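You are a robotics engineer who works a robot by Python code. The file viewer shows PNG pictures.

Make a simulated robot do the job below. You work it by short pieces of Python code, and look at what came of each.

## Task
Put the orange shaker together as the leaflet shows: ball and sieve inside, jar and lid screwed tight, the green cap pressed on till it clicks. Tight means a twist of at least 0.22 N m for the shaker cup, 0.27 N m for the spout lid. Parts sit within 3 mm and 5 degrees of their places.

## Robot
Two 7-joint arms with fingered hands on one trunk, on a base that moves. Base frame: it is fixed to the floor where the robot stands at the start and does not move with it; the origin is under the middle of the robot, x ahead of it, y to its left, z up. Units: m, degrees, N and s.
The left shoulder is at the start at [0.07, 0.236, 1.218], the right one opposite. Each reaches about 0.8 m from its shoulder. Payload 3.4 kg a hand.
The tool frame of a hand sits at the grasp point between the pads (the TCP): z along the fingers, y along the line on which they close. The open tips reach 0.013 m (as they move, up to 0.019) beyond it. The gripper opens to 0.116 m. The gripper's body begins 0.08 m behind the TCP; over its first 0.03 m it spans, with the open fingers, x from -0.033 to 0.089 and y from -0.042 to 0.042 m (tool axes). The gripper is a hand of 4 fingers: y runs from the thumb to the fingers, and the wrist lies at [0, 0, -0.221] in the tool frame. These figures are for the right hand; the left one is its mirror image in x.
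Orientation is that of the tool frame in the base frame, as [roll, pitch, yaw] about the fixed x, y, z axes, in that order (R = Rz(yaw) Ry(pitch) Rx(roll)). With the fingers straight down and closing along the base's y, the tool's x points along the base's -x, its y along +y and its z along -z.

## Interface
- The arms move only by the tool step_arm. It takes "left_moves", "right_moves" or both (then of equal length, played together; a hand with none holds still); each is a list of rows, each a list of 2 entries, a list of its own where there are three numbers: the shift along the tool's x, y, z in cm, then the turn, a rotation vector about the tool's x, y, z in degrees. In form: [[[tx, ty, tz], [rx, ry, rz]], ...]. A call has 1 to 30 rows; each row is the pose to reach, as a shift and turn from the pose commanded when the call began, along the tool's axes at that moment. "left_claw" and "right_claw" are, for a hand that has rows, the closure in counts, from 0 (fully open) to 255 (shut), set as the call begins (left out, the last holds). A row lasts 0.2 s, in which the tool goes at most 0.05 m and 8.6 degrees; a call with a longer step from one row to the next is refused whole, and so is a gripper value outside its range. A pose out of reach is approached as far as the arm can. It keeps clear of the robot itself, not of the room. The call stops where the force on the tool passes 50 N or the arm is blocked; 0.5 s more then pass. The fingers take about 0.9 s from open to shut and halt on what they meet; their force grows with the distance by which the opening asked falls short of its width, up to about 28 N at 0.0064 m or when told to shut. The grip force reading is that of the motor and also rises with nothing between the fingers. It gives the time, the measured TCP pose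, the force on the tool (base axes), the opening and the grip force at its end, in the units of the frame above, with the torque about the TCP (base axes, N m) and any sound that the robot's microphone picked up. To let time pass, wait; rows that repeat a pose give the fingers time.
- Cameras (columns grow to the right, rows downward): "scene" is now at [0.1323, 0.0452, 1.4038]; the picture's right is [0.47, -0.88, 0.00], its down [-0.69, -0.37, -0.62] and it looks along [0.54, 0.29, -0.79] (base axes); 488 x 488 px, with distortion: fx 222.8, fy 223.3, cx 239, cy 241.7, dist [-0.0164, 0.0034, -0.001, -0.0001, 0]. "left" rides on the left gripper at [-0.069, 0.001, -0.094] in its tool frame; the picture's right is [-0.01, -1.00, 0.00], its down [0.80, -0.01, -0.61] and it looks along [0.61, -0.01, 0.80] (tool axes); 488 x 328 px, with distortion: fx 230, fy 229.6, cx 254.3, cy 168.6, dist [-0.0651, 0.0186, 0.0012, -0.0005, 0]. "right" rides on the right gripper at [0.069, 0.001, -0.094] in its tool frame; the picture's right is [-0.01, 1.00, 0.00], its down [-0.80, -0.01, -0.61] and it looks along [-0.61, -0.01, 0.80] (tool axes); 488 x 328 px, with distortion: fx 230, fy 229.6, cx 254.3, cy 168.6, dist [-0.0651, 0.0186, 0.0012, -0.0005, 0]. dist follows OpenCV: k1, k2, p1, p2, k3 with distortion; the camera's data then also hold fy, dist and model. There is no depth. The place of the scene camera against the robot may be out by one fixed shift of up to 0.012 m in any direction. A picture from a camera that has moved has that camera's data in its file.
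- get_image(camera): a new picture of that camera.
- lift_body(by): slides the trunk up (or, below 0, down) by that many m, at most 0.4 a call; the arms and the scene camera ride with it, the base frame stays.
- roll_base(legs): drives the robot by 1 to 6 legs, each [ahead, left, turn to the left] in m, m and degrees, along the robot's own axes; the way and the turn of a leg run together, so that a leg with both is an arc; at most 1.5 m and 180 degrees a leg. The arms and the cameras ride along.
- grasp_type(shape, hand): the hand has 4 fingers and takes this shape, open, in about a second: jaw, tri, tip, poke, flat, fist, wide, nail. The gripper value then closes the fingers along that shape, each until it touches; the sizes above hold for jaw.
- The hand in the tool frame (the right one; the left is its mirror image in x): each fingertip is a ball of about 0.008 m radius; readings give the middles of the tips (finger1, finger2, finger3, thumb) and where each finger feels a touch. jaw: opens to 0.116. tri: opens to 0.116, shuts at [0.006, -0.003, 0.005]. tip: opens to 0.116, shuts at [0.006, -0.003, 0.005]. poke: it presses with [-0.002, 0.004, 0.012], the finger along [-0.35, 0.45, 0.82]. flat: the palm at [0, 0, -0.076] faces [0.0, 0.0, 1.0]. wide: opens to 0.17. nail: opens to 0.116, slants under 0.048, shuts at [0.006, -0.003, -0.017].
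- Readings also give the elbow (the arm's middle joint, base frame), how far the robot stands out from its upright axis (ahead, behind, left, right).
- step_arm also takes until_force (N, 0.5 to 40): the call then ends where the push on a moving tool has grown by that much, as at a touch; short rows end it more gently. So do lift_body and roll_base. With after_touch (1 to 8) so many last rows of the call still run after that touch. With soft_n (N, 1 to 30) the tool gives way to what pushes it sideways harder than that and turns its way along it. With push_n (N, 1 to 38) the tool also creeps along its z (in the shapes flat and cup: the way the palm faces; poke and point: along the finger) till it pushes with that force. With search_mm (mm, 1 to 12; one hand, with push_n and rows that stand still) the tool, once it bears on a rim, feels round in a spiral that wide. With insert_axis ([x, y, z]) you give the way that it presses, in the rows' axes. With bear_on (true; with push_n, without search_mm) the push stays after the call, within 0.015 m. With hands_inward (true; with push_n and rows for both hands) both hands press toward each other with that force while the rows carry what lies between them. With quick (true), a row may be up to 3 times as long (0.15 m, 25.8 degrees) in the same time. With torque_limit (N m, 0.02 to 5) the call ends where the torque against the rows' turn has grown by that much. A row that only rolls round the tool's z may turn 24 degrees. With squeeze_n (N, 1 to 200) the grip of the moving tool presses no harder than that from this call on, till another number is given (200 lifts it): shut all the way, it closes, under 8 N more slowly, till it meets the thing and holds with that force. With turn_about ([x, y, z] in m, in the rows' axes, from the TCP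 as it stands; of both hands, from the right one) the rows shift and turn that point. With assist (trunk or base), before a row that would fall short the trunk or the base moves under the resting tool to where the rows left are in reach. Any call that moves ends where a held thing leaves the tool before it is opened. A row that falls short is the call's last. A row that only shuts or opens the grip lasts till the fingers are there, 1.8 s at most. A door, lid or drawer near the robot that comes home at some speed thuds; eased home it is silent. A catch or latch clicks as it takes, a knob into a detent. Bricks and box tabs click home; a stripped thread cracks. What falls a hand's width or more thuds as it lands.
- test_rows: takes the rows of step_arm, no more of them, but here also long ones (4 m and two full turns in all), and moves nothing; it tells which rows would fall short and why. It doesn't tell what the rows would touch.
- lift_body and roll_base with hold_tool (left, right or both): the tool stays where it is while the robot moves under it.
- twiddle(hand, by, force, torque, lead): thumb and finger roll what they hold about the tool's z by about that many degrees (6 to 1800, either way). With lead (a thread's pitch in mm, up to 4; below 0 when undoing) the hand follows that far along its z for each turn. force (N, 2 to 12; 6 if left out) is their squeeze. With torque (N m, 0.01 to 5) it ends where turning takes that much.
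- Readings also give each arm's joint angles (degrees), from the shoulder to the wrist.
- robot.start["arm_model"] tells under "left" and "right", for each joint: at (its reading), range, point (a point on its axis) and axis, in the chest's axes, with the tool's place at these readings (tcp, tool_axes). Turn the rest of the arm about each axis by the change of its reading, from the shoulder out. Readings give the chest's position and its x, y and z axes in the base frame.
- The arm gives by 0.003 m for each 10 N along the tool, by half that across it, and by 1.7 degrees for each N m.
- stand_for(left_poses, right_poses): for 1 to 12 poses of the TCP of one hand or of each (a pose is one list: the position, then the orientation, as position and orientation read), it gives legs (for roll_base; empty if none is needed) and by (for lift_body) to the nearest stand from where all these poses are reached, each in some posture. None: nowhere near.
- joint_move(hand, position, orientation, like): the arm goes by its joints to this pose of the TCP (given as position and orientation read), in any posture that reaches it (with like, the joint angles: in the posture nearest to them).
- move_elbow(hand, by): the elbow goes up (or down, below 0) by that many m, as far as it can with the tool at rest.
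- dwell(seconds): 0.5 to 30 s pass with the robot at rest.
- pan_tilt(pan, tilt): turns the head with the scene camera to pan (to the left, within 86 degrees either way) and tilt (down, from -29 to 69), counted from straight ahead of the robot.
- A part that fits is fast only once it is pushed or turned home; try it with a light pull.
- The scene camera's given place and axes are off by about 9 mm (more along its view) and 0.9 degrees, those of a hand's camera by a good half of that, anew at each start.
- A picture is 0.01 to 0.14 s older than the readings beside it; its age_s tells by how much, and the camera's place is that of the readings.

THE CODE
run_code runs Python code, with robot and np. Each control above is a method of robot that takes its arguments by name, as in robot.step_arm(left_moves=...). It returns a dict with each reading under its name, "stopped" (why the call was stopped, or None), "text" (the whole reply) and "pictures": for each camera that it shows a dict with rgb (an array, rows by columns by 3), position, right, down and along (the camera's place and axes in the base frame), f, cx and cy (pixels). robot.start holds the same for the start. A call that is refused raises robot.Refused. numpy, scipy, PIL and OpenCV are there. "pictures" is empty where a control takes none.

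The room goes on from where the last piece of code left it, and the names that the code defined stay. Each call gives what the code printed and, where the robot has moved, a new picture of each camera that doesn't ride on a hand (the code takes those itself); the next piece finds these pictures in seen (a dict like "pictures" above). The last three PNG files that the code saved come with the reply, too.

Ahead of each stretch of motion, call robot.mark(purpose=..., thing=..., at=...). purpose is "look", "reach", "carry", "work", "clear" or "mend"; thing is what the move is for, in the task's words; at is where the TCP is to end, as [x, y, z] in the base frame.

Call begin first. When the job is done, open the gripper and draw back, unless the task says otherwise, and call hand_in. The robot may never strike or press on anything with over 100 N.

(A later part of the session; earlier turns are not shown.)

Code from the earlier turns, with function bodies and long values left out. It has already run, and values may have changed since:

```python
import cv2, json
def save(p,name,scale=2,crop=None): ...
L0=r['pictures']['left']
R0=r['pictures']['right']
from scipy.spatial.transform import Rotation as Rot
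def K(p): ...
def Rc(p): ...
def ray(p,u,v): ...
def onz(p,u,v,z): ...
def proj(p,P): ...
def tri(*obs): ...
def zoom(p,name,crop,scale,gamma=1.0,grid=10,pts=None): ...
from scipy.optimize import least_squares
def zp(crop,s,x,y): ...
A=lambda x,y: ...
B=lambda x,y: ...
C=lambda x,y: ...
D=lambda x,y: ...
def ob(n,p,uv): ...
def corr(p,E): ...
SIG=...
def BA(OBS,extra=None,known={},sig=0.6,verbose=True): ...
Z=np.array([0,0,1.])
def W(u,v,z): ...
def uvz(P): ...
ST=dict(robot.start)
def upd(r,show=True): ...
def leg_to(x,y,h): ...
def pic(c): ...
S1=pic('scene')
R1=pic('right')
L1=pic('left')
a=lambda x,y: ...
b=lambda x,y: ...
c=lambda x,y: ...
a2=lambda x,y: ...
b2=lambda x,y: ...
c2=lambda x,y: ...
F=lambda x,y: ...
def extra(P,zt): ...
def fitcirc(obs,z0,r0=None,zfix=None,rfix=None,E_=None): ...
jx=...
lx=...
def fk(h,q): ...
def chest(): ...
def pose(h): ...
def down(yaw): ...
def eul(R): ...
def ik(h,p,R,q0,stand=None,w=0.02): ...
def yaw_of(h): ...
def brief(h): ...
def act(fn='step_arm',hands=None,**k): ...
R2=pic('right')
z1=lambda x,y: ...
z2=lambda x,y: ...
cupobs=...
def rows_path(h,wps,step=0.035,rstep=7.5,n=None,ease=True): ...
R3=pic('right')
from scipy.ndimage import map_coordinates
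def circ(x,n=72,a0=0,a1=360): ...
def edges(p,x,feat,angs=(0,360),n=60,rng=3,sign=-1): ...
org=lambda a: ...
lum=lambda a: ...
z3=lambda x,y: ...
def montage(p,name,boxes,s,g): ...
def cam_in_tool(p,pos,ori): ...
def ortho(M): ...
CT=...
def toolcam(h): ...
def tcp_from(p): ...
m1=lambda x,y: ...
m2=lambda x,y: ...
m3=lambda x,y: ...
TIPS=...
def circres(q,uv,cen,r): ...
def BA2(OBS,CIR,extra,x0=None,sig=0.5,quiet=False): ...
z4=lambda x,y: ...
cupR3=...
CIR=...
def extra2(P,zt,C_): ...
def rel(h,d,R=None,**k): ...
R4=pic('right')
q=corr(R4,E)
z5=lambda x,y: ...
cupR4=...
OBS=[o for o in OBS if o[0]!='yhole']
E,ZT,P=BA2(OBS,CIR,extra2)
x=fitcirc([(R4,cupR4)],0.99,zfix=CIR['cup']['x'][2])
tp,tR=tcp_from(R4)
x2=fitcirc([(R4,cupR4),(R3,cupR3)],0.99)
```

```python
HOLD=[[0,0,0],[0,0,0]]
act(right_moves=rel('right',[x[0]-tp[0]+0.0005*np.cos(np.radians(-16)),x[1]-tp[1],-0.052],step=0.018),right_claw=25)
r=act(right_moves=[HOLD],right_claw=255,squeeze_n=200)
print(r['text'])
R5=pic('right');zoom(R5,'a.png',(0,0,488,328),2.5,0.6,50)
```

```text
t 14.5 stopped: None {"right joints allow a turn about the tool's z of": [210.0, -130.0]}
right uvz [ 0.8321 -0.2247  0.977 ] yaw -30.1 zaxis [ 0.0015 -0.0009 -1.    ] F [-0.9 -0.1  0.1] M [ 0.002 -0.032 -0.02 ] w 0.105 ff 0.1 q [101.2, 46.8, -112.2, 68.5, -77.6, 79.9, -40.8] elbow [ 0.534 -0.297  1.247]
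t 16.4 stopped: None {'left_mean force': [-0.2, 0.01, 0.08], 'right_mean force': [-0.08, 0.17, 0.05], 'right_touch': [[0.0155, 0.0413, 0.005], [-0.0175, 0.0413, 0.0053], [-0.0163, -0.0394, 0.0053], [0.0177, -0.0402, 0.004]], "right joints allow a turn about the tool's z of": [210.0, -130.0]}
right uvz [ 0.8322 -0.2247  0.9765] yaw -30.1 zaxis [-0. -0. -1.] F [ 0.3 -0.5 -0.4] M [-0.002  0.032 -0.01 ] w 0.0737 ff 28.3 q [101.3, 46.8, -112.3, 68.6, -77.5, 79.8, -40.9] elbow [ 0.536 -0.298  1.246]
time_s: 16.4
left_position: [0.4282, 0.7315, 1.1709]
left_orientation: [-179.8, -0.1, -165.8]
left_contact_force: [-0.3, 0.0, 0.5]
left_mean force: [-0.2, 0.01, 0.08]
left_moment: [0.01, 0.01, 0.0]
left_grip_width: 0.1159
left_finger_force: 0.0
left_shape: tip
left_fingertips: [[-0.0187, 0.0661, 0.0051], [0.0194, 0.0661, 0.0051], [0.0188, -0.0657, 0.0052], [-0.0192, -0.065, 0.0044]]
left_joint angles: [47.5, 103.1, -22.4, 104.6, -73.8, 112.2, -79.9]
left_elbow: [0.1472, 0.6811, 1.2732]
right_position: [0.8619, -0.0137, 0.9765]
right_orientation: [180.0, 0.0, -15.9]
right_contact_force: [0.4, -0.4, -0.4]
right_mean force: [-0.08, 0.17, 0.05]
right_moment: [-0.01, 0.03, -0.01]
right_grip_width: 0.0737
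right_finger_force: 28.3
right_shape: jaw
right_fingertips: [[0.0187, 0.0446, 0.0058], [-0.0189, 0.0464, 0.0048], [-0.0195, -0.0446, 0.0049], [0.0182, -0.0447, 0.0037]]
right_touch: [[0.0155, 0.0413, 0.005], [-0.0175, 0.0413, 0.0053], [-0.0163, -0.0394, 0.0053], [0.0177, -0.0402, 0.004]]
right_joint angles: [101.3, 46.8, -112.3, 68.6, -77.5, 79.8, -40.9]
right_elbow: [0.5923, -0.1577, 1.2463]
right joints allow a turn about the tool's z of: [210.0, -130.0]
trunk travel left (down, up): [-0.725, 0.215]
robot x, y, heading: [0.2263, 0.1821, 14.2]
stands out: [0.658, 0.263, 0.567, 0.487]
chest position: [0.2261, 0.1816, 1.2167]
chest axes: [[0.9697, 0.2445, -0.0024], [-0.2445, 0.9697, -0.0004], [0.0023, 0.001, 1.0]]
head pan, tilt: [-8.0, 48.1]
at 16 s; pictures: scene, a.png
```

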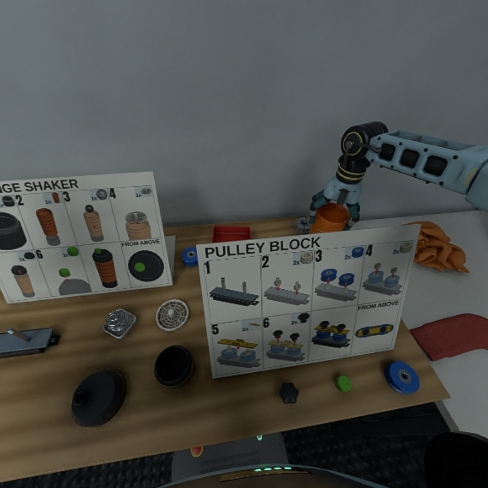

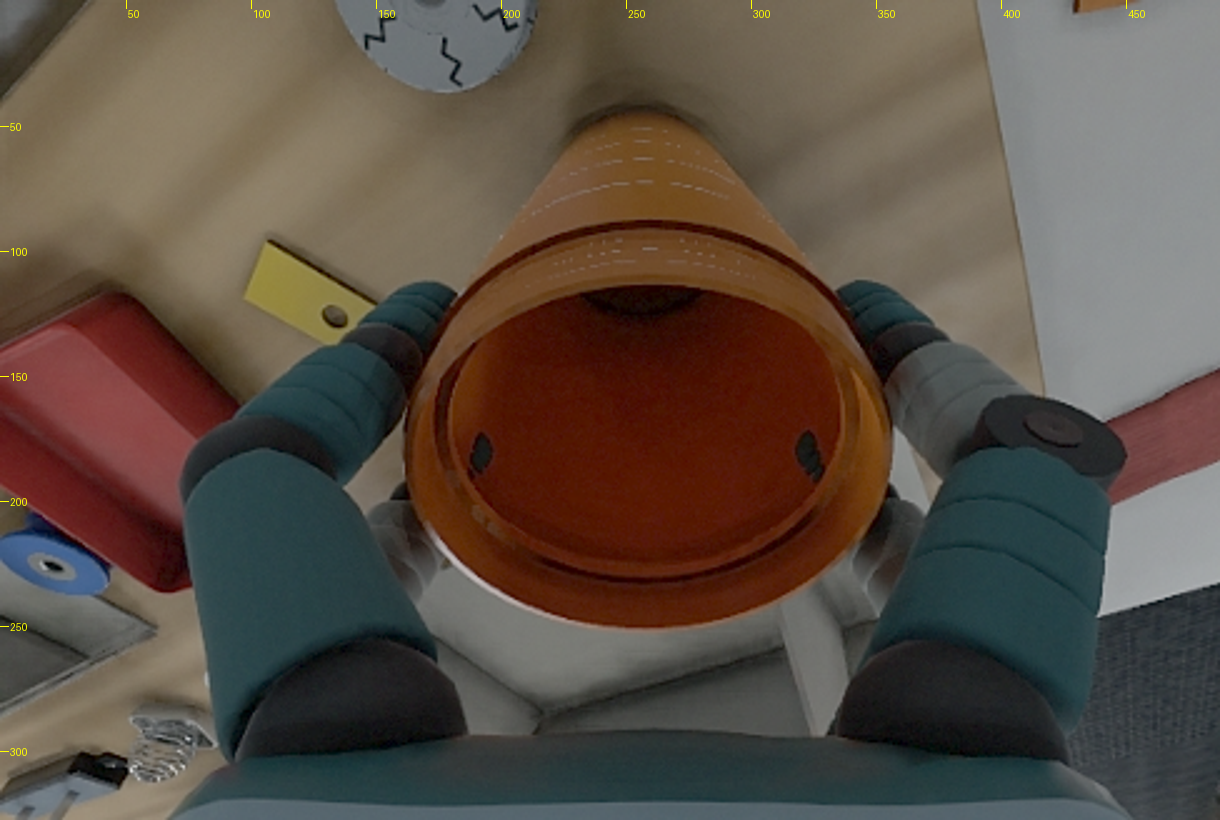

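```python
robot.mark(purpose='carry',thing='shaker cup',at=W(0.54,0.212,1.012).tolist())
rows=rows_path('right',[(W(0.831,-0.224,1.04),down(336),-6),(W(0.80,-0.18,1.19),down(375),-45),(W(0.745,-0.06,1.268),down(425),-95),(W(0.632,0.135,1.275),down(480),-150)],step=0.03)
t=robot.test_rows(right_moves=rows);print(len(rows),t['text'])
if 'every row is in reach' in t['text']:
    r=act(right_moves=rows)
    R6=pic('right');zoom(R6,'a.png',(0,0,488,328),2.5,0.6,50);print(r['right_touch'])
```

```text
23 every row is in reach
right fingertips at the last pose, as now bent (base frame): [[0.597, 0.331, 1.272], [0.624, 0.304, 1.272], [0.559, 0.241, 1.271], [0.533, 0.269, 1.273]]
t 21.6 stopped: None {'right_touch': [[0.0157, 0.0419, 0.0046], [-0.0162, 0.0409, 0.0046], [-0.0163, -0.0406, 0.0048], [0.0179, -0.0387, 0.0038]], "right joints allow a turn about the tool's z of": [340.0, -40.0]}
right uvz [0.6303 0.136  1.2761] yaw 120.1 zaxis [-0.0048  0.0013 -1.    ] F [-0.4 -0.3 -0.7] M [0.015 0.017 0.02 ] w 0.073 ff 27.8 q [131.6, 10.9, -87.8, 80.2, -50.1, 105.1, -134.5] elbow [ 0.537 -0.139  1.402]
[[0.0157, 0.0419, 0.0046], [-0.0162, 0.0409, 0.0046], [-0.0163, -0.0406, 0.0048], [0.0179, -0.0387, 0.0038]]
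at 22 s; pictures: scene, a.png
```

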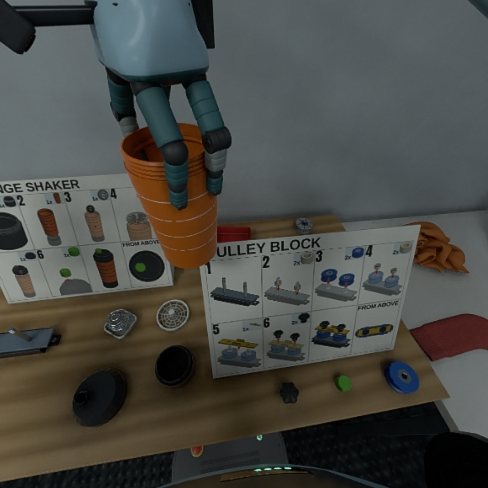

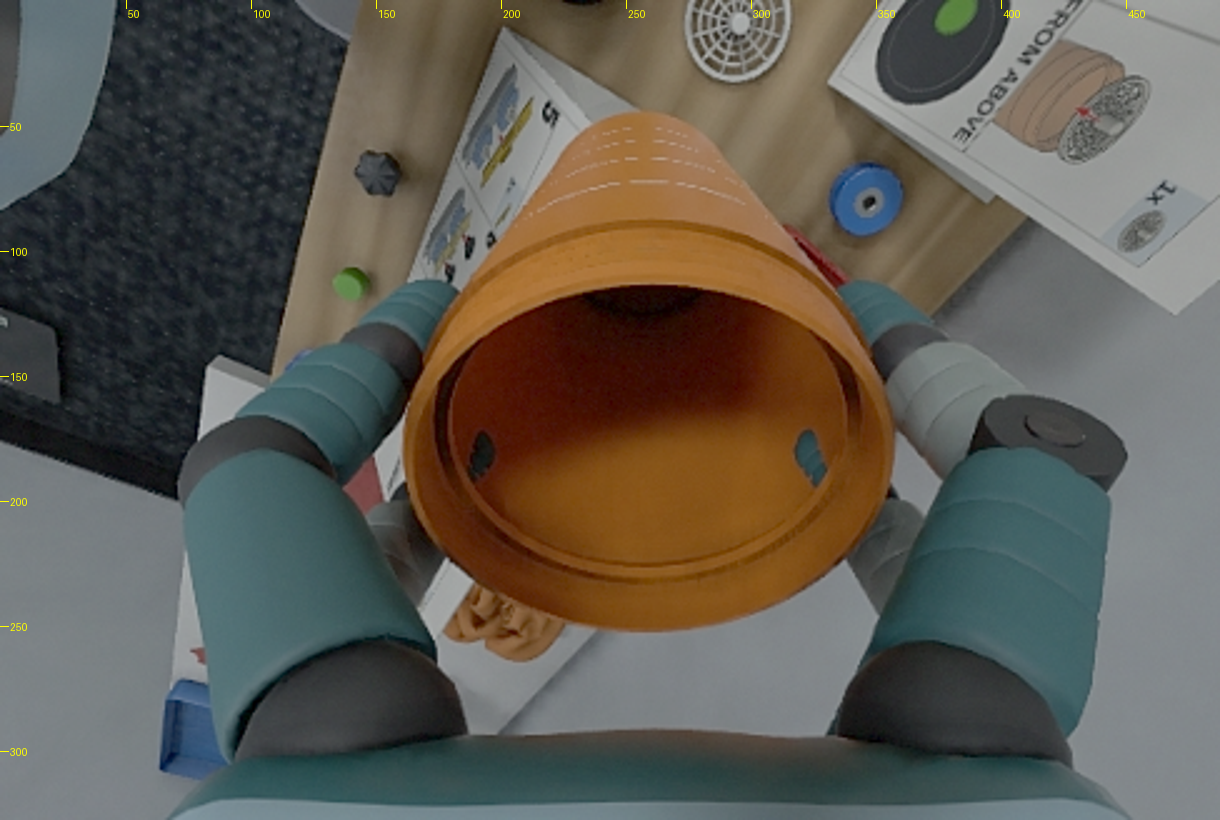

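```python
g=W(0.17,0.198,0);act('roll_base',hands=['right','left'],legs=[leg_to(g[0],g[1],14.2)])
print(ST['robot x, y, heading'],uvz(ST['chest position']))
S3=pic('scene');R7=pic('right');zoom(R7,'a.png',(150,0,360,100),5,0.6,10)
rr=rows_path('right',[(W(0.54,0.212,1.055),down(130))],step=0.02,n=14)
rl=rows_path('left',[(W(0.62,0.48,1.08),down(200)),(W(0.665,0.372,1.0),down(215))],n=14)
t=robot.test_rows(right_moves=rr,left_moves=rl);print(t['text'])
```

```text
t 23.8 stopped: None {'right_touch': [[0.0155, 0.0407, 0.0047], [-0.0172, 0.0412, 0.0052], [-0.0166, -0.0401, 0.0052], [0.0166, -0.0399, 0.0041]]}
right uvz [0.5342 0.2136 1.276 ] yaw 120.1 zaxis [-0.0024  0.0006 -1.    ] F [-0.1  0.4 -1.3] M [ 0.005  0.019 -0.02 ] w 0.073 ff 28.2 q [131.7, 10.9, -87.8, 80.4, -50.2, 105.0, -134.4] elbow [ 0.441 -0.063  1.402]
left uvz [0.4996 0.6821 1.1695] yaw 179.9 zaxis [-0.0018 -0.0035 -1.    ] F [ 1.2 -0.7 -0.1] M [-0.034  0.029  0.   ] w 0.1159 ff 0.1 q [47.6, 103.2, -22.8, 104.9, -73.8, 111.8, -79.8] elbow [0.218 0.701 1.273]
[0.1165, 0.2362, 14.4] [0.1692 0.1998 1.2192]
every row is in reach
left fingertips at the last pose, as now bent (base frame): [[0.515, 0.579, 0.996], [0.49, 0.551, 0.996], [0.59, 0.464, 0.996], [0.615, 0.493, 0.996]]
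right fingertips at the last pose, as now bent (base frame): [[0.484, 0.385, 1.05], [0.515, 0.364, 1.05], [0.463, 0.291, 1.05], [0.432, 0.313, 1.051]]
at 24 s; pictures: scene, a.png
```

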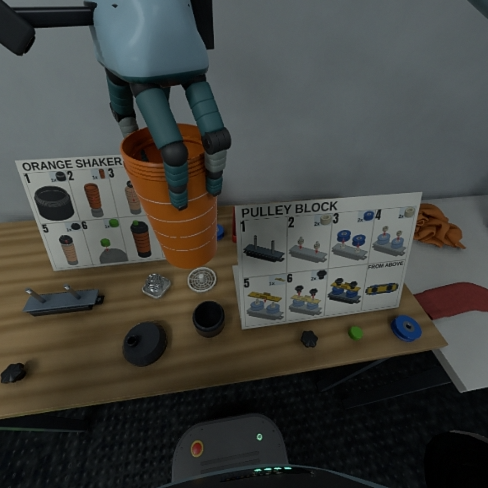

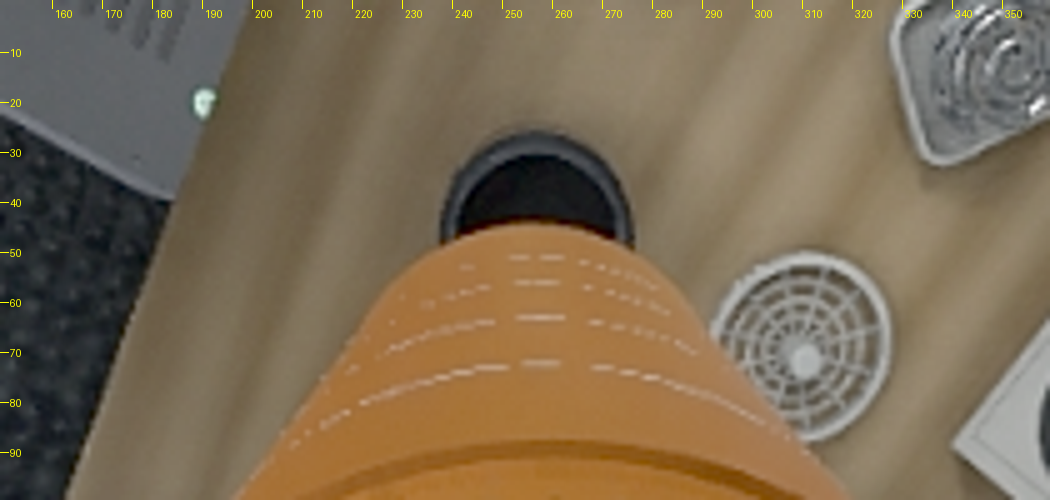

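```python
z7=lambda x,y:zp((150,0),5,x,y)
jarR7=[z7(*q) for q in [(457,228),(465,195),(495,165),(537,153),(580,166),(607,195),(616,228)]]
fitcirc([(R7,jarR7)],0.902,zfix=0.902,rfix=0.031);print(uvz(tcp_from(R7)[0]))
r=act(right_moves=rr,left_moves=rl,left_claw=70)
print(r['left_fingertips'])
S4=pic('scene');R8=pic('right');L3=pic('left')
zoom(R8,'a.png',(190,0,320,70),9,0.6,10);zoom(L3,'b.png',(0,0,488,328),2.5,0.8,50);zoom(S4,'c.png',(160,230,260,350),10,0.6,10)
```

```text
c [0.4732 0.3368 0.902 ] uvz [0.5414 0.2105 0.902 ] r 0.031 rms px 0.17 sd [0.0006 0.0006 9.     9.    ]
[0.5352 0.2142 1.2775]
t 28.2 stopped: None {'right_touch': [[0.0166, 0.0411, 0.0048], [-0.0165, 0.0407, 0.005], [-0.0165, -0.0394, 0.0048], [0.0165, -0.0388, 0.0037]], "left joints allow a turn about the tool's z of": [160.0, -170.0], "right joints allow a turn about the tool's z of": [340.0, -40.0]}
left uvz [0.6638 0.369  0.9996] yaw -145.0 zaxis [-0.0014 -0.001  -1.    ] F [-0.3  0.2 -0.1] M [0.024 0.014 0.01 ] w 0.0842 ff 0.0 q [-59.0, 146.4, 49.9, 96.2, -65.0, 67.6, -6.4] elbow [0.455 0.566 1.326]
right uvz [0.5424 0.2116 1.0545] yaw 129.8 zaxis [-0.0038 -0.0009 -1.    ] F [-0.5  0.5 -1.1] M [-0.005  0.022  0.02 ] w 0.0729 ff 28.0 q [113.2, 16.0, -101.5, 105.4, -69.5, 80.0, -134.6] elbow [ 0.486 -0.089  1.32 ]
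[[-0.0187, 0.0501, 0.005], [0.0189, 0.05, 0.0049], [0.0193, -0.0499, 0.0059], [-0.0185, -0.0495, 0.0049]]
at 28 s; pictures: scene, a.png, b.png, c.png
```

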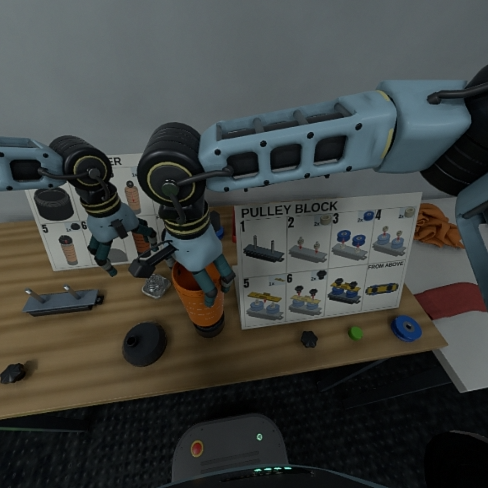

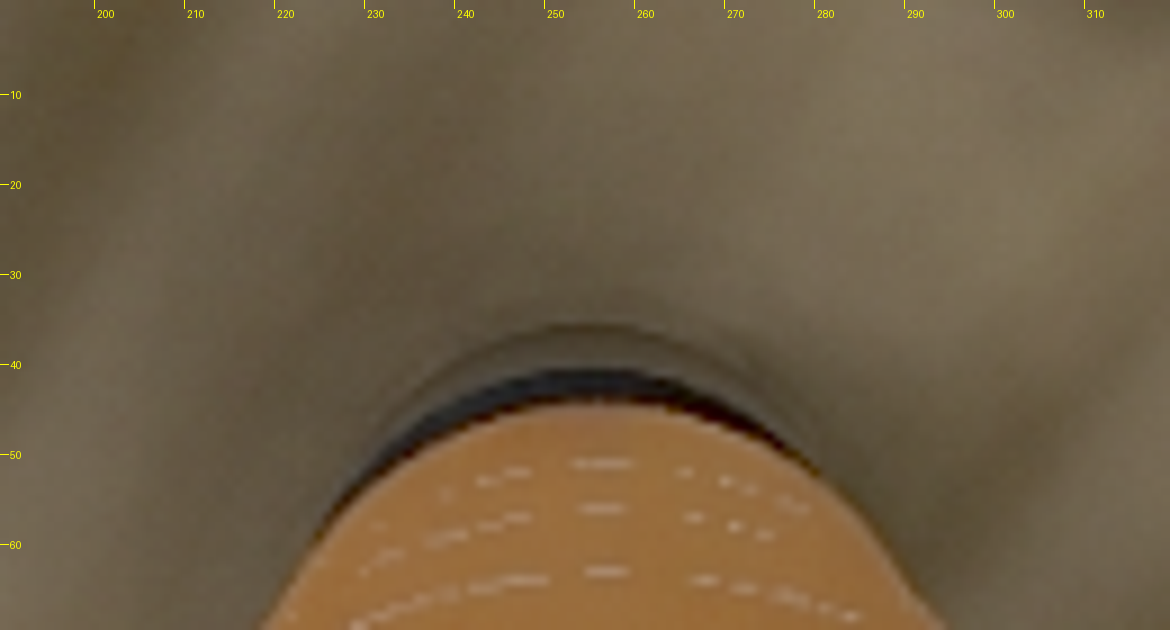

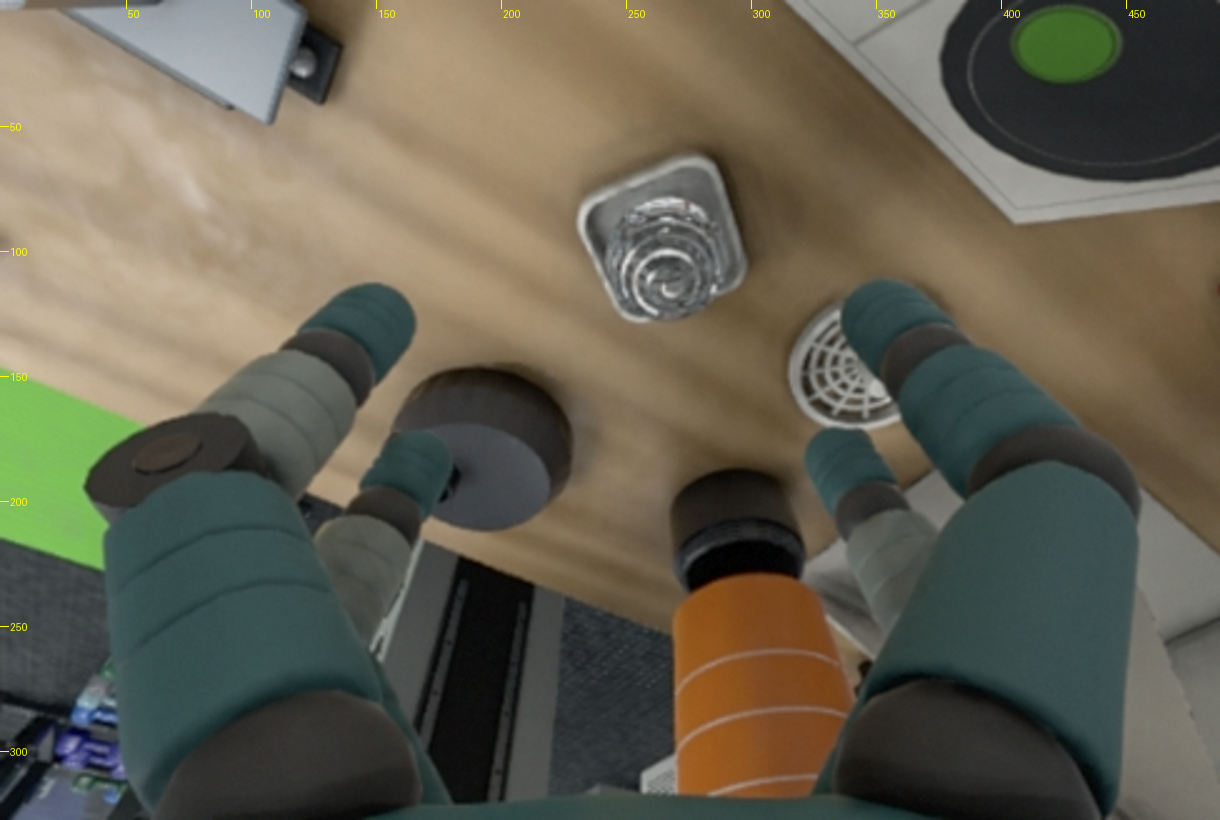

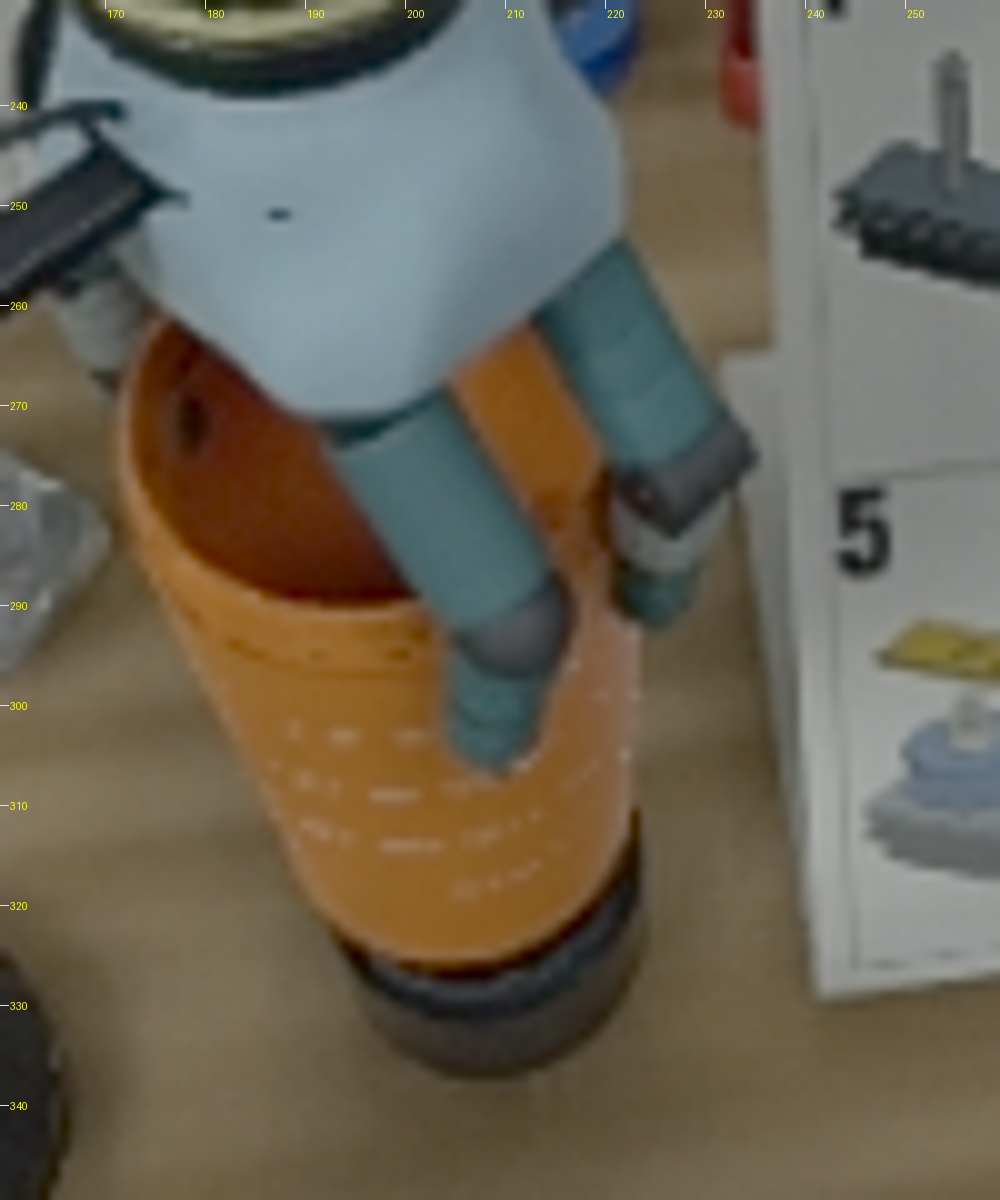

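```python
zoom(L3,'a.png',(255,175,355,325),8,0.55,10)
zoom(L3,'b.png',(215,50,315,140),10,0.9,10)
zoom(L3,'c.png',(140,135,245,225),10,0.55,10)
```

```text
at 28 s; pictures: a.png, b.png, c.png
```

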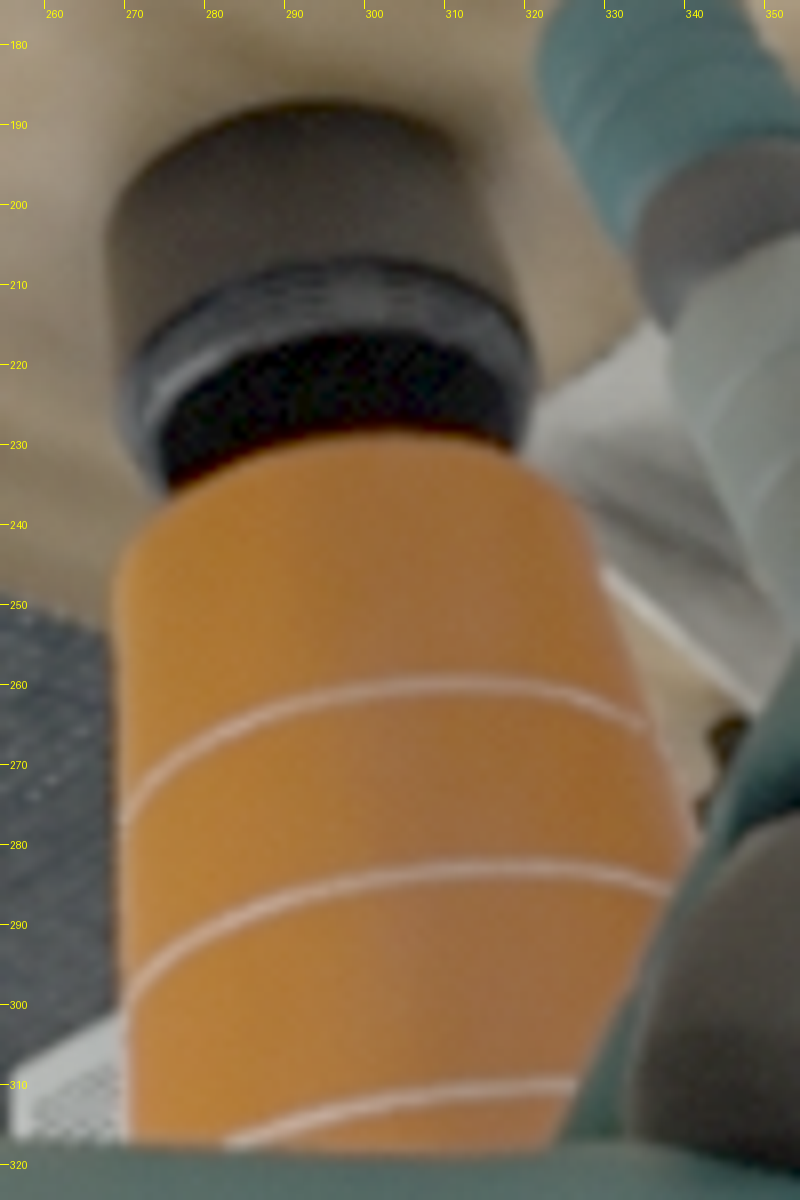

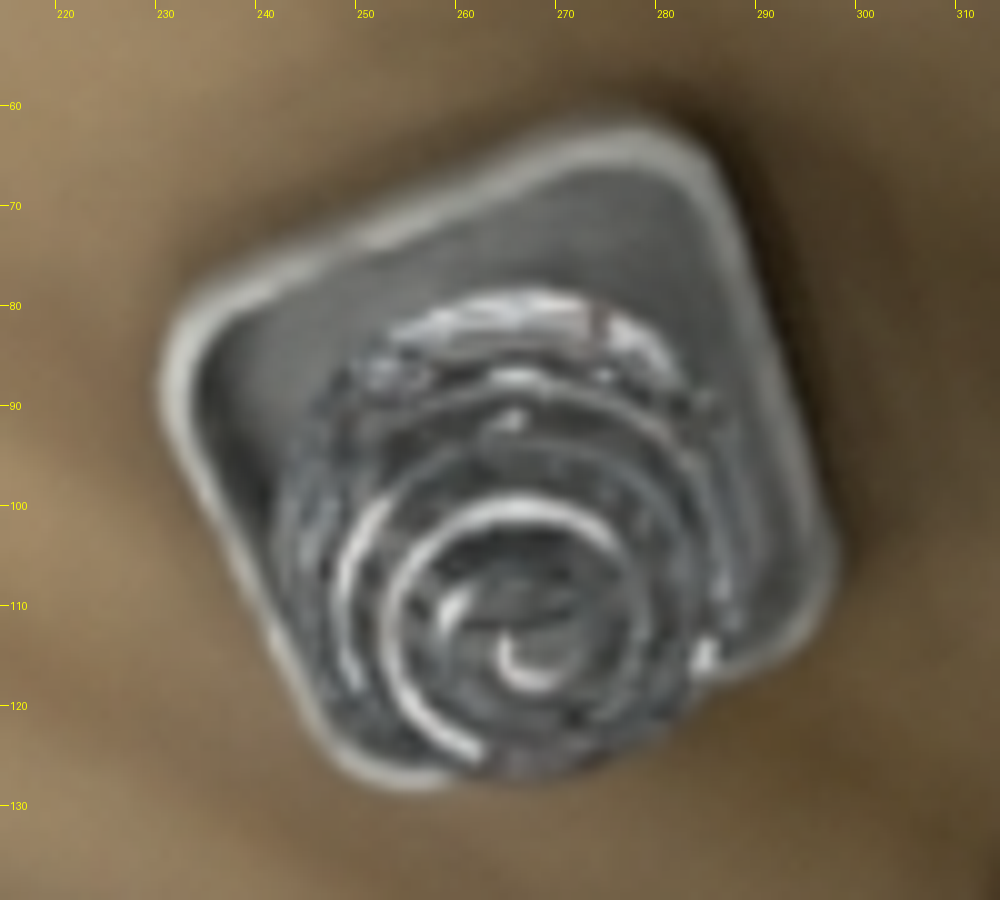

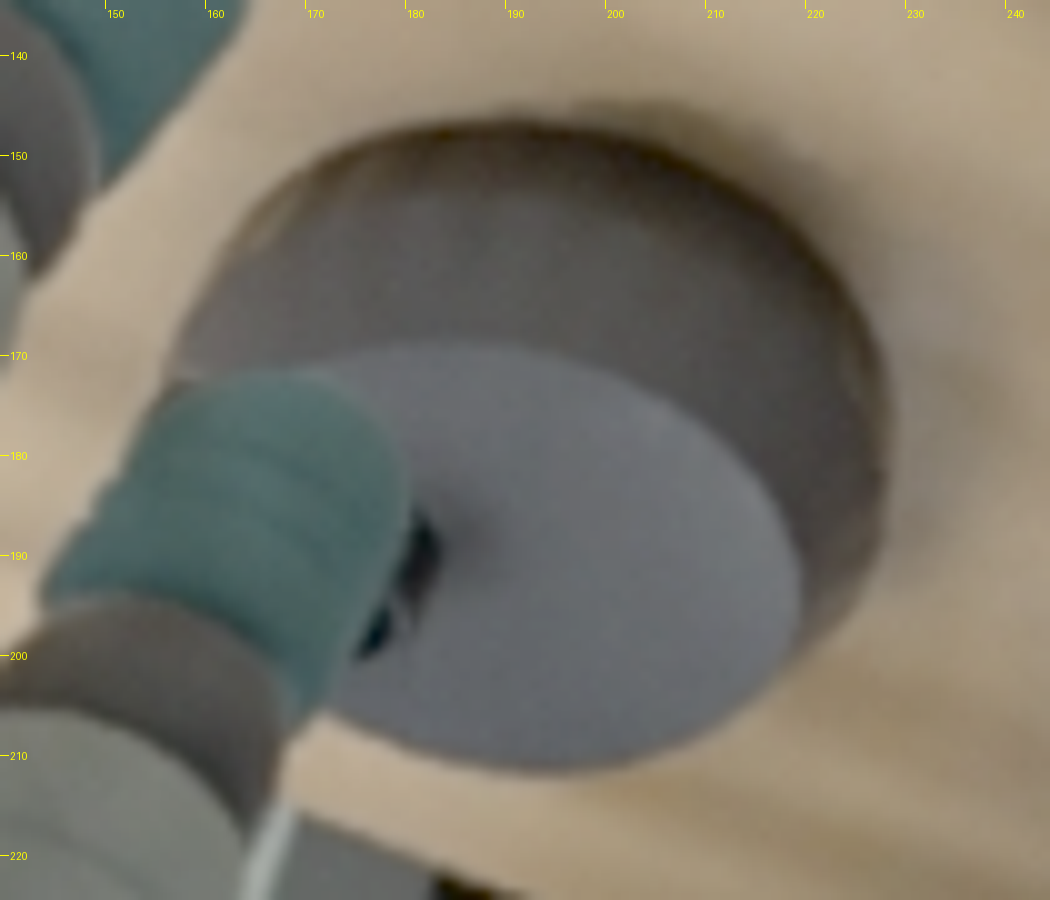

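```python
l1=lambda x,y:zp((255,175),8,x,y);l2=lambda x,y:zp((215,50),10,x,y);l3=lambda x,y:zp((140,135),10,x,y);r8=lambda x,y:zp((190,0),9,x,y);s4=lambda x,y:zp((160,230),10,x,y)
CIR['jar']['obs']+=[(R7,jarR7),(L3,[l1(*q) for q in[(160,435),(195,385),(260,347),(350,328),(440,338),(495,375),(512,420)]])]
CIR['jarsh']=dict(x=np.array([*CIR['jar']['x'][:2],0.892,.037]),obs=[(L3,[l1(*q) for q in[(130,355),(185,305),(260,270),(350,256),(440,270),(505,310),(534,360)]]),(R8,[r8(*q) for q in[(345,495),(400,440),(490,388),(585,368),(680,382),(760,422)]]),(S4,[s4(*q) for q in[(355,980),(420,1015),(500,1020),(580,985),(630,925)]]),(R1,[b(*q) for q in[(257,385),(528,375),(300,280),(390,239),(480,272)]])])
CIR['jarbot']=dict(x=np.array([*CIR['jar']['x'][:2],ZT,.036]),obs=[(L3,[l1(*q) for q in[(108,215),(160,150),(240,110),(320,99),(400,112),(450,145)]]),(R8,[r8(*q) for q in[(420,390),(500,342),(585,324),(670,338),(740,378)]]),(S4,[s4(*q) for q in[(390,1042),(440,1072),(500,1079),(570,1052),(625,1000)]])])
CIR['cupnow']=dict(x=np.array([*CIR['jar']['x'][:2],0.933,.039]),obs=[(L3,[l1(*q) for q in[(118,570),(175,497),(270,450),(390,429),(490,445),(560,485)]]),(R8,[r8(*q) for q in[(340,515),(400,462),(500,416),(595,402),(690,415),(780,452),(840,497)]]),(S4,[s4(*q) for q in[(330,928),(390,958),(460,964),(540,935),(605,880),(630,835)]])])
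CIR['lid']['obs'].append((L3,[l3(*q) for q in[(350,355),(460,339),(600,368),(720,445),(790,540),(795,625),(700,730),(550,773),(400,745)]]))
CIR['lidbot']=dict(x=np.array([*CIR['lid']['x'][:2],ZT,.049]),obs=[(L3,[l3(*q) for q in[(250,222),(350,148),(500,120),(660,155),(800,240),(880,360)]]),(R1,[b(*q) for q in [(738,265),(770,160),(850,80),(940,55),(765,360)]]),(L1,[b2(*q) for q in [(875,310),(910,195),(1000,105),(1090,62)]])])
ob('ball',L3,l2(510,535));ob('sbr',L3,D(1015,224));ob('gdot',L3,D(1066,44));ob('peg',R7,z7(805,361));ob('peg',R6,D(739,23));ob('cap',R6,D(351,285));ob('knobR',R6,D(378,174));ob('pul2',R6,D(869,202));ob('pbl',R6,D(504,28));ob('sbr',R6,D(829,81));ob('ball',R7,z7(1010,70));ob('sieve',L3,D(855,369))
def same(C_,a_,b_): return [(C_[a_][0]-C_[b_][0])/.0002,(C_[a_][1]-C_[b_][1])/.0002]
def extra3(P,zt,C_): return extra2(P,zt,C_)+same(C_,'jar','jarsh')+same(C_,'jar','jarbot')+same(C_,'lid','lidbot')+[(C_['jarbot'][2]-zt)/.0005,(C_['lidbot'][2]-zt)/.0005,(C_['cupnow'][3]-C_['cupbot'][3])/.0002,(C_['cupnow'][2]-zt-0.078)/.0015,(P['peg'][0]-P['sieve'][0])/.0005,(P['peg'][1]-P['sieve'][1])/.0005]
E,ZT,P=BA2(OBS,CIR,extra3)
for n in('cap','peg','ball','spout','sieve'):print(n,uvz(P[n]))
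for p in (R8,L3,S4):
    o1=[o for o in CIR['jarsh']['obs'] if o[0] is p];o2=[o for o in CIR['cupnow']['obs'] if o[0] is p]
    x1=fitcirc(o1,0.89,zfix=CIR['jarsh']['x'][2],rfix=CIR['jarsh']['x'][3]);x2=fitcirc(o2,0.93,zfix=CIR['cupnow']['x'][2],rfix=CIR['cupnow']['x'][3]);print(p['cam'],'jar-cup',uvz(x1[:3]-x2[:3]))
print(uvz(tcp_from(R8)[0]))
```

```text
zt 0.8522 0.0012 tip r 0.0077 cost 128.4 585
scene [0.0075 0.0057 0.007 ] [-0.05  0.93 -0.52] sd [0.0014 0.0016 0.001 ] [0.16 0.12 0.1 ]
left [ 0.0023 -0.0008 -0.0032] [-0.55  0.16  0.85] sd [0.0004 0.0005 0.0005] [0.17 0.13 0.09]
right [-0.0022  0.0007 -0.0095] [-0.44  0.22 -0.16] sd [0.0003 0.0004 0.0006] [0.09 0.08 0.08]
cup [ 0.8313 -0.2233  1.007 ] 0.0433 sd [0.0007 0.0005 0.0009 0.0002]
cupbot [ 0.8313 -0.2234  0.8522] 0.0389 sd [0.0007 0.0006 0.0013 0.0004]
cupnow [0.5428 0.2105 0.9281] 0.0389 sd [0.0006 0.0006 0.0012 0.0004]
jar [0.5424 0.2092 0.9006] 0.0313 sd [0.0005 0.0005 0.0011 0.0002]
jarbot [0.5424 0.2092 0.852 ] 0.0372 sd [0.0006 0.0005 0.0012 0.0005]
jarsh [0.5424 0.2092 0.8906] 0.0375 sd [0.0005 0.0005 0.0012 0.0003]
lid [0.5114 0.3591 0.8848] 0.0379 sd [0.0006 0.0006 0.001  0.0002]
lidbot [0.5114 0.3591 0.8521] 0.0476 sd [0.0006 0.0006 0.0012 0.0004]
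cap [ 0.4637 -0.1379  0.8656]
peg [0.6656 0.2239 0.877 ]
ball [0.6596 0.3485 0.8795]
spout [0.5064 0.3773 0.8977]
sieve [0.6655 0.2242 0.8577]
c [0.4753 0.335  0.8906] uvz [0.5429 0.2082 0.8906] r 0.0375 rms px 0.13 sd [0.0003 0.0005 9.     9.    ]
c [0.4751 0.3362 0.9281] uvz [0.543  0.2094 0.9281] r 0.0389 rms px 0.05 sd [0.0003 0.0004 9.     9.    ]
right jar-cup [-0.0001 -0.0012 -0.0375]
c [0.4745 0.3363 0.8906] uvz [0.5425 0.2096 0.8906] r 0.0375 rms px 0.14 sd [0.0004 0.0005 9.     9.    ]
c [0.475  0.3377 0.9281] uvz [0.5433 0.2109 0.9281] r 0.0389 rms px 0.28 sd [0.0005 0.0005 9.     9.    ]
left jar-cup [-0.0008 -0.0013 -0.0375]
c [0.473  0.3354 0.8906] uvz [0.5408 0.2091 0.8906] r 0.0375 rms px 0.23 sd [0.0007 0.0009 9.     9.    ]
c [0.4733 0.3376 0.9281] uvz [0.5416 0.2112 0.9281] r 0.0389 rms px 0.26 sd [0.0006 0.0007 9.     9.    ]
scene jar-cup [-0.0008 -0.002  -0.0375]
[0.5427 0.2097 1.0562]
at 28 s; pictures: none, as the robot has not moved
```

```python
def rows_rel(h,ds):
    R=pose(h)[1];return [[(R.inv().apply(d)*100).round(4).tolist(),[0,0,0]] for d in ds]
d=W(-0.0004,-0.0013,0)
ds=[d*0.6-Z*0.005,d-Z*0.010,d-Z*0.015,d-Z*0.020]+[d-Z*z for z in np.arange(0.0225,0.0401,0.0015)]
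z_before=pose('right')[0][2]
r=act(right_moves=rows_rel('right',ds),until_force=3)
print('down',z_before-pose('right')[0][2]);print(r.get('right_touch'))
L4=pic('left');zoom(L4,'a.png',(255,175,355,325),7,0.55,10)
```

```text
t 31.6 stopped: stopped in row 14 (right hand): the force on the tool changed by as much as was asked; the commanded pose now lies on the row's line, as far along as the tool got {'right_touch': [[0.0171, 0.0412, 0.0041], [-0.0174, 0.0405, 0.0057], [-0.0162, -0.0396, 0.0056], [0.0168, -0.0399, 0.0041]], "right joints allow a turn about the tool's z of": [340.0, -40.0], 'stopped in row 14 (right hand)': "the force on the tool changed by as much as was asked; the commanded pose now lies on the row's line, as far along as the tool got"}
right uvz [0.5418 0.2111 1.0218] yaw 129.8 zaxis [-0.0027 -0.0022 -1.    ] F [ 0.6 -0.1 -0.7] M [-0.053 -0.007 -0.02 ] w 0.0727 ff 27.6 q [111.5, 15.3, -104.8, 106.7, -72.2, 76.2, -133.5] elbow [ 0.49  -0.081  1.311]
down 0.03269999999999995
[[0.0171, 0.0412, 0.0041], [-0.0174, 0.0405, 0.0057], [-0.0162, -0.0396, 0.0056], [0.0168, -0.0399, 0.0041]]
at 32 s; pictures: scene, a.png
```

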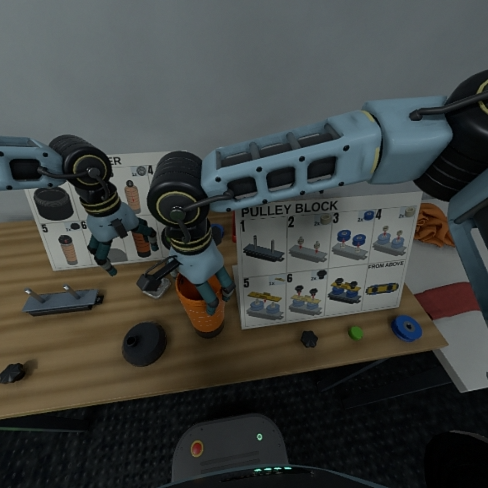

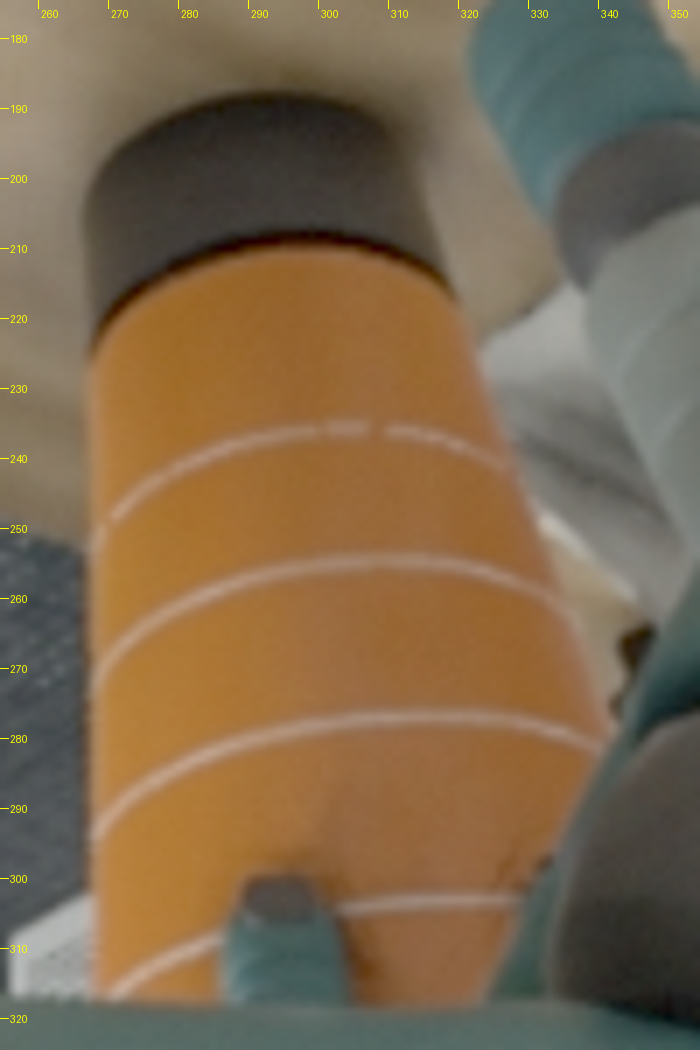

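```python
robot.mark(purpose='work',thing='shaker cup',at=W(0.542,0.21,1.018).tolist())
def turn_rows(total,step): 
    n=int(np.ceil(abs(total)/step));return [[[0,0,0],[0,0,float(total*(i+1)/n)]] for i in range(n)]
r=act(right_moves=turn_rows(290,12),push_n=12,torque_limit=0.15)
print(r.get('right_touch'))
L5=pic('left');zoom(L5,'a.png',(255,175,355,325),7,0.55,10)
```

```text
t 37.3 stopped: None {'right_touch': [[0.0171, 0.0414, 0.0046], [-0.0166, 0.0416, 0.0048], [-0.0156, -0.04, 0.0049], [0.018, -0.039, 0.0041]], "right joints allow a turn about the tool's z of": [60.0, -330.0]}
right uvz [0.541  0.2102 1.0191] yaw -160.0 zaxis [ 0.0022 -0.001  -1.    ] F [-2.  -1.1  9.1] M [-0.041  0.041  0.05 ] w 0.0722 ff 28.2 q [141.1, -1.7, -132.1, 106.5, -36.3, 50.2, 136.3] elbow [ 0.42  -0.009  1.418]
[[0.0171, 0.0414, 0.0046], [-0.0166, 0.0416, 0.0048], [-0.0156, -0.04, 0.0049], [0.018, -0.039, 0.0041]]
at 37 s; pictures: scene, a.png
```

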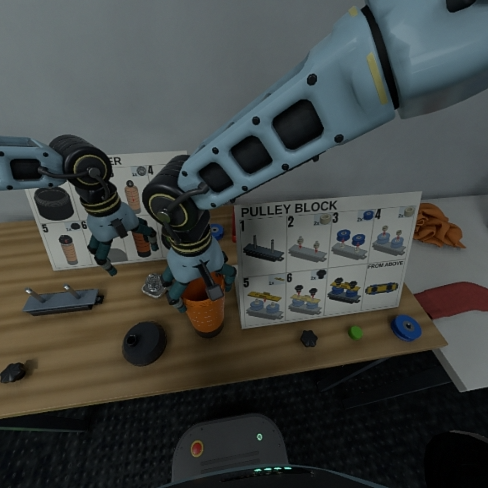

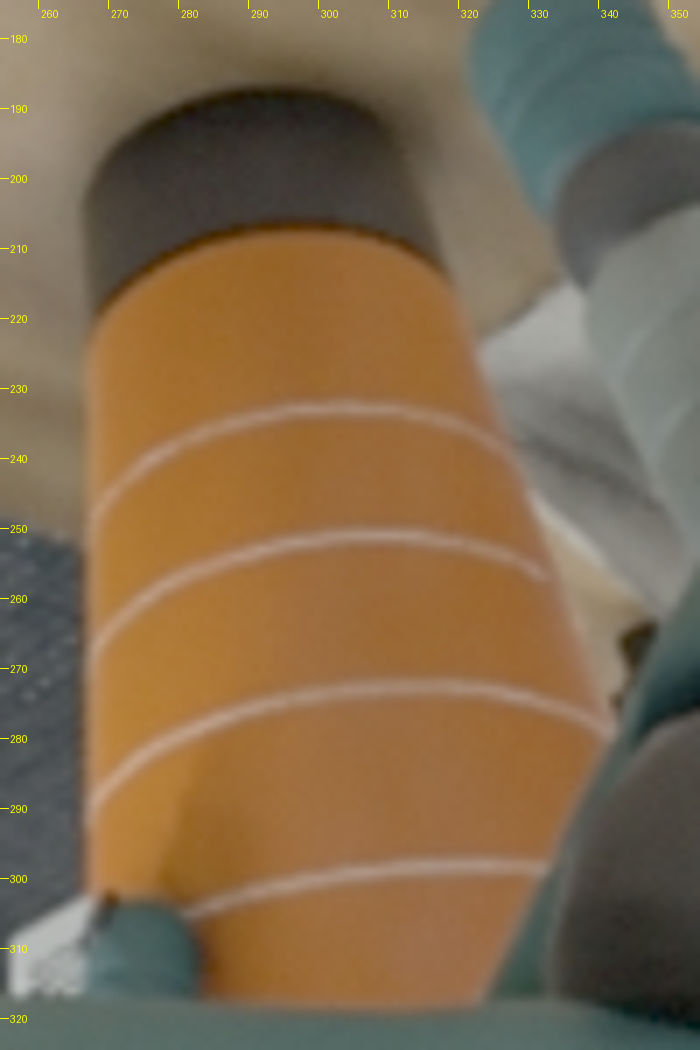

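```python
def prof(p,ang,zs,r=0.0382):
    c_=CIR['jar']['x'];q=corr(p,E);o=[]
    for z in zs:
        uv=proj(q,circ([c_[0],c_[1],z,r],15,ang-25,ang+25));o.append([map_coordinates(p['rgb'][...,k].astype(float),[uv[:,1],uv[:,0]],order=3).mean() for k in range(3)])
    return np.array(o)
import matplotlib;matplotlib.use('Agg');import matplotlib.pyplot as plt
ang=np.degrees(np.arctan2(*(np.array(L3['position'])-CIR['jar']['x'][:3])[[1,0]]));zs=np.arange(0.845,0.96,0.0002)
plt.figure(figsize=(14,6))
for p,n in((L3,'above'),(L4,'set'),(L5,'290')):
    q=dict(p);[q.__setitem__(k,L3[k]) for k in('position','right','down','along')]
    plt.plot(zs,prof(q,ang,zs)[:,0],label=n);plt.plot(zs,prof(q,ang,zs)[:,2],':')
plt.legend();plt.grid();plt.xticks(np.arange(0.845,0.96,0.005));plt.savefig('a.png');plt.close()
```

```text
Traceback (most recent call last):
  File "code31", line 7, in <module>
    import matplotlib;matplotlib.use('Agg');import matplotlib.pyplot as plt
    ^^^^^^^^^^^^^^^^^
ModuleNotFoundError: No module named 'matplotlib'
at 37 s; pictures: none, as the robot has not moved
```

```python
ang=np.degrees(np.arctan2(*(np.array(L3['position'])-CIR['jar']['x'][:3])[[1,0]]))
def fixed(p,ref):
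    q=dict(p);[q.__setitem__(k,ref[k]) for k in('position','right','down','along')];return q
zs=np.arange(0.884,0.902,0.0005)
for p,n in((L3,'above'),(L4,'set'),(L5,'290')):
    pr=prof(fixed(p,L3),ang,zs);print(n);print(pr[:,0].round(0).astype(int));print(pr[:,2].round(0).astype(int))
print((zs*1000).round(1))
zs=np.arange(0.915,0.935,0.0005);print(zs[np.argmax(np.gradient(prof(L3,ang,zs)[:,0]))])
```

```text
above
[21 21 21 21 21 21 21 21 21 20 19 18 17 15 13 11 10  9 10 11 12 13 13 14 15 16 18 19 21 21 21 21 22 23 24 25 25]
[15 15 15 15 15 15 16 16 16 16 16 15 14 13 11 10  9  9 10 12 13 14 15 15 15 16 18 20 21 21 21 21 22 23 24 25 26]
set
[21 21 21 21 22 22 22 22 22 22 22 21 19 17 15 12 10  8  7  7 10 15 23 33 44 56 69 79 88 93 96 97 98 98 98 98 98]
[15 15 16 16 16 16 16 16 17 17 17 16 15 13 10  7  5  2  0  0 -1  0  0  2  5  8 13 17 19 20 18 16 14 13 12 11 11]
290
[21 21 22 22 22 22 23 23 23 22 22 23 26 30 37 46 56 67 77 84 90 94 96 97 98 98 98 99 99 99 99 99 99 99 99 99 99]
[15 15 16 16 16 16 15 14 12 10  7  4  2  1  1  3  7 11 14 16 16 16 15 14 12 11 11 11 10 10 10 10 10 11 11 11 11]
[884.  884.5 885.  885.5 886.  886.5 887.  887.5 888.  888.5 889.  889.5 890.  890.5 891.  891.5 892.  892.5 893.  893.5 894.  894.5 895.  895.5 896.  896.5
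 897.  897.5 898.  898.5 899.  899.5 900.  900.5 901.  901.5 902. ]
0.9264999999999988
at 37 s; pictures: none, as the robot has not moved
```

```python
def gap():
    p=pic('left');zs=np.arange(0.884,0.902,0.0001);pr=prof(fixed(p,L3),ang,zs)[:,0];i=np.argmax(pr>60);print('cup edge z',zs[i].round(4));return p
r=act(right_moves=turn_rows(40,5),push_n=22,torque_limit=0.33)
print(r.get('right_touch'));L5=gap()
```

```text
t 39.5 stopped: None {'right_touch': [[0.0172, 0.0408, 0.0054], [-0.017, 0.0414, 0.0032], [-0.0161, -0.0403, 0.0059], [0.0165, -0.0395, 0.0042]], "right joints allow a turn about the tool's z of": [10.0, -360.0]}
right uvz [0.5397 0.2109 1.018 ] yaw 160.1 zaxis [ 0.0043 -0.0034 -1.    ] F [-2.5 -0.7 19.8] M [-0.084  0.155  0.04 ] w 0.0713 ff 28.1 q [147.1, -8.1, -137.5, 106.2, -23.3, 46.1, 166.8] elbow [0.4   0.018 1.428]
[[0.0172, 0.0408, 0.0054], [-0.017, 0.0414, 0.0032], [-0.0161, -0.0403, 0.0059], [0.0165, -0.0395, 0.0042]]
cup edge z 0.8908
at 40 s; pictures: scene
```

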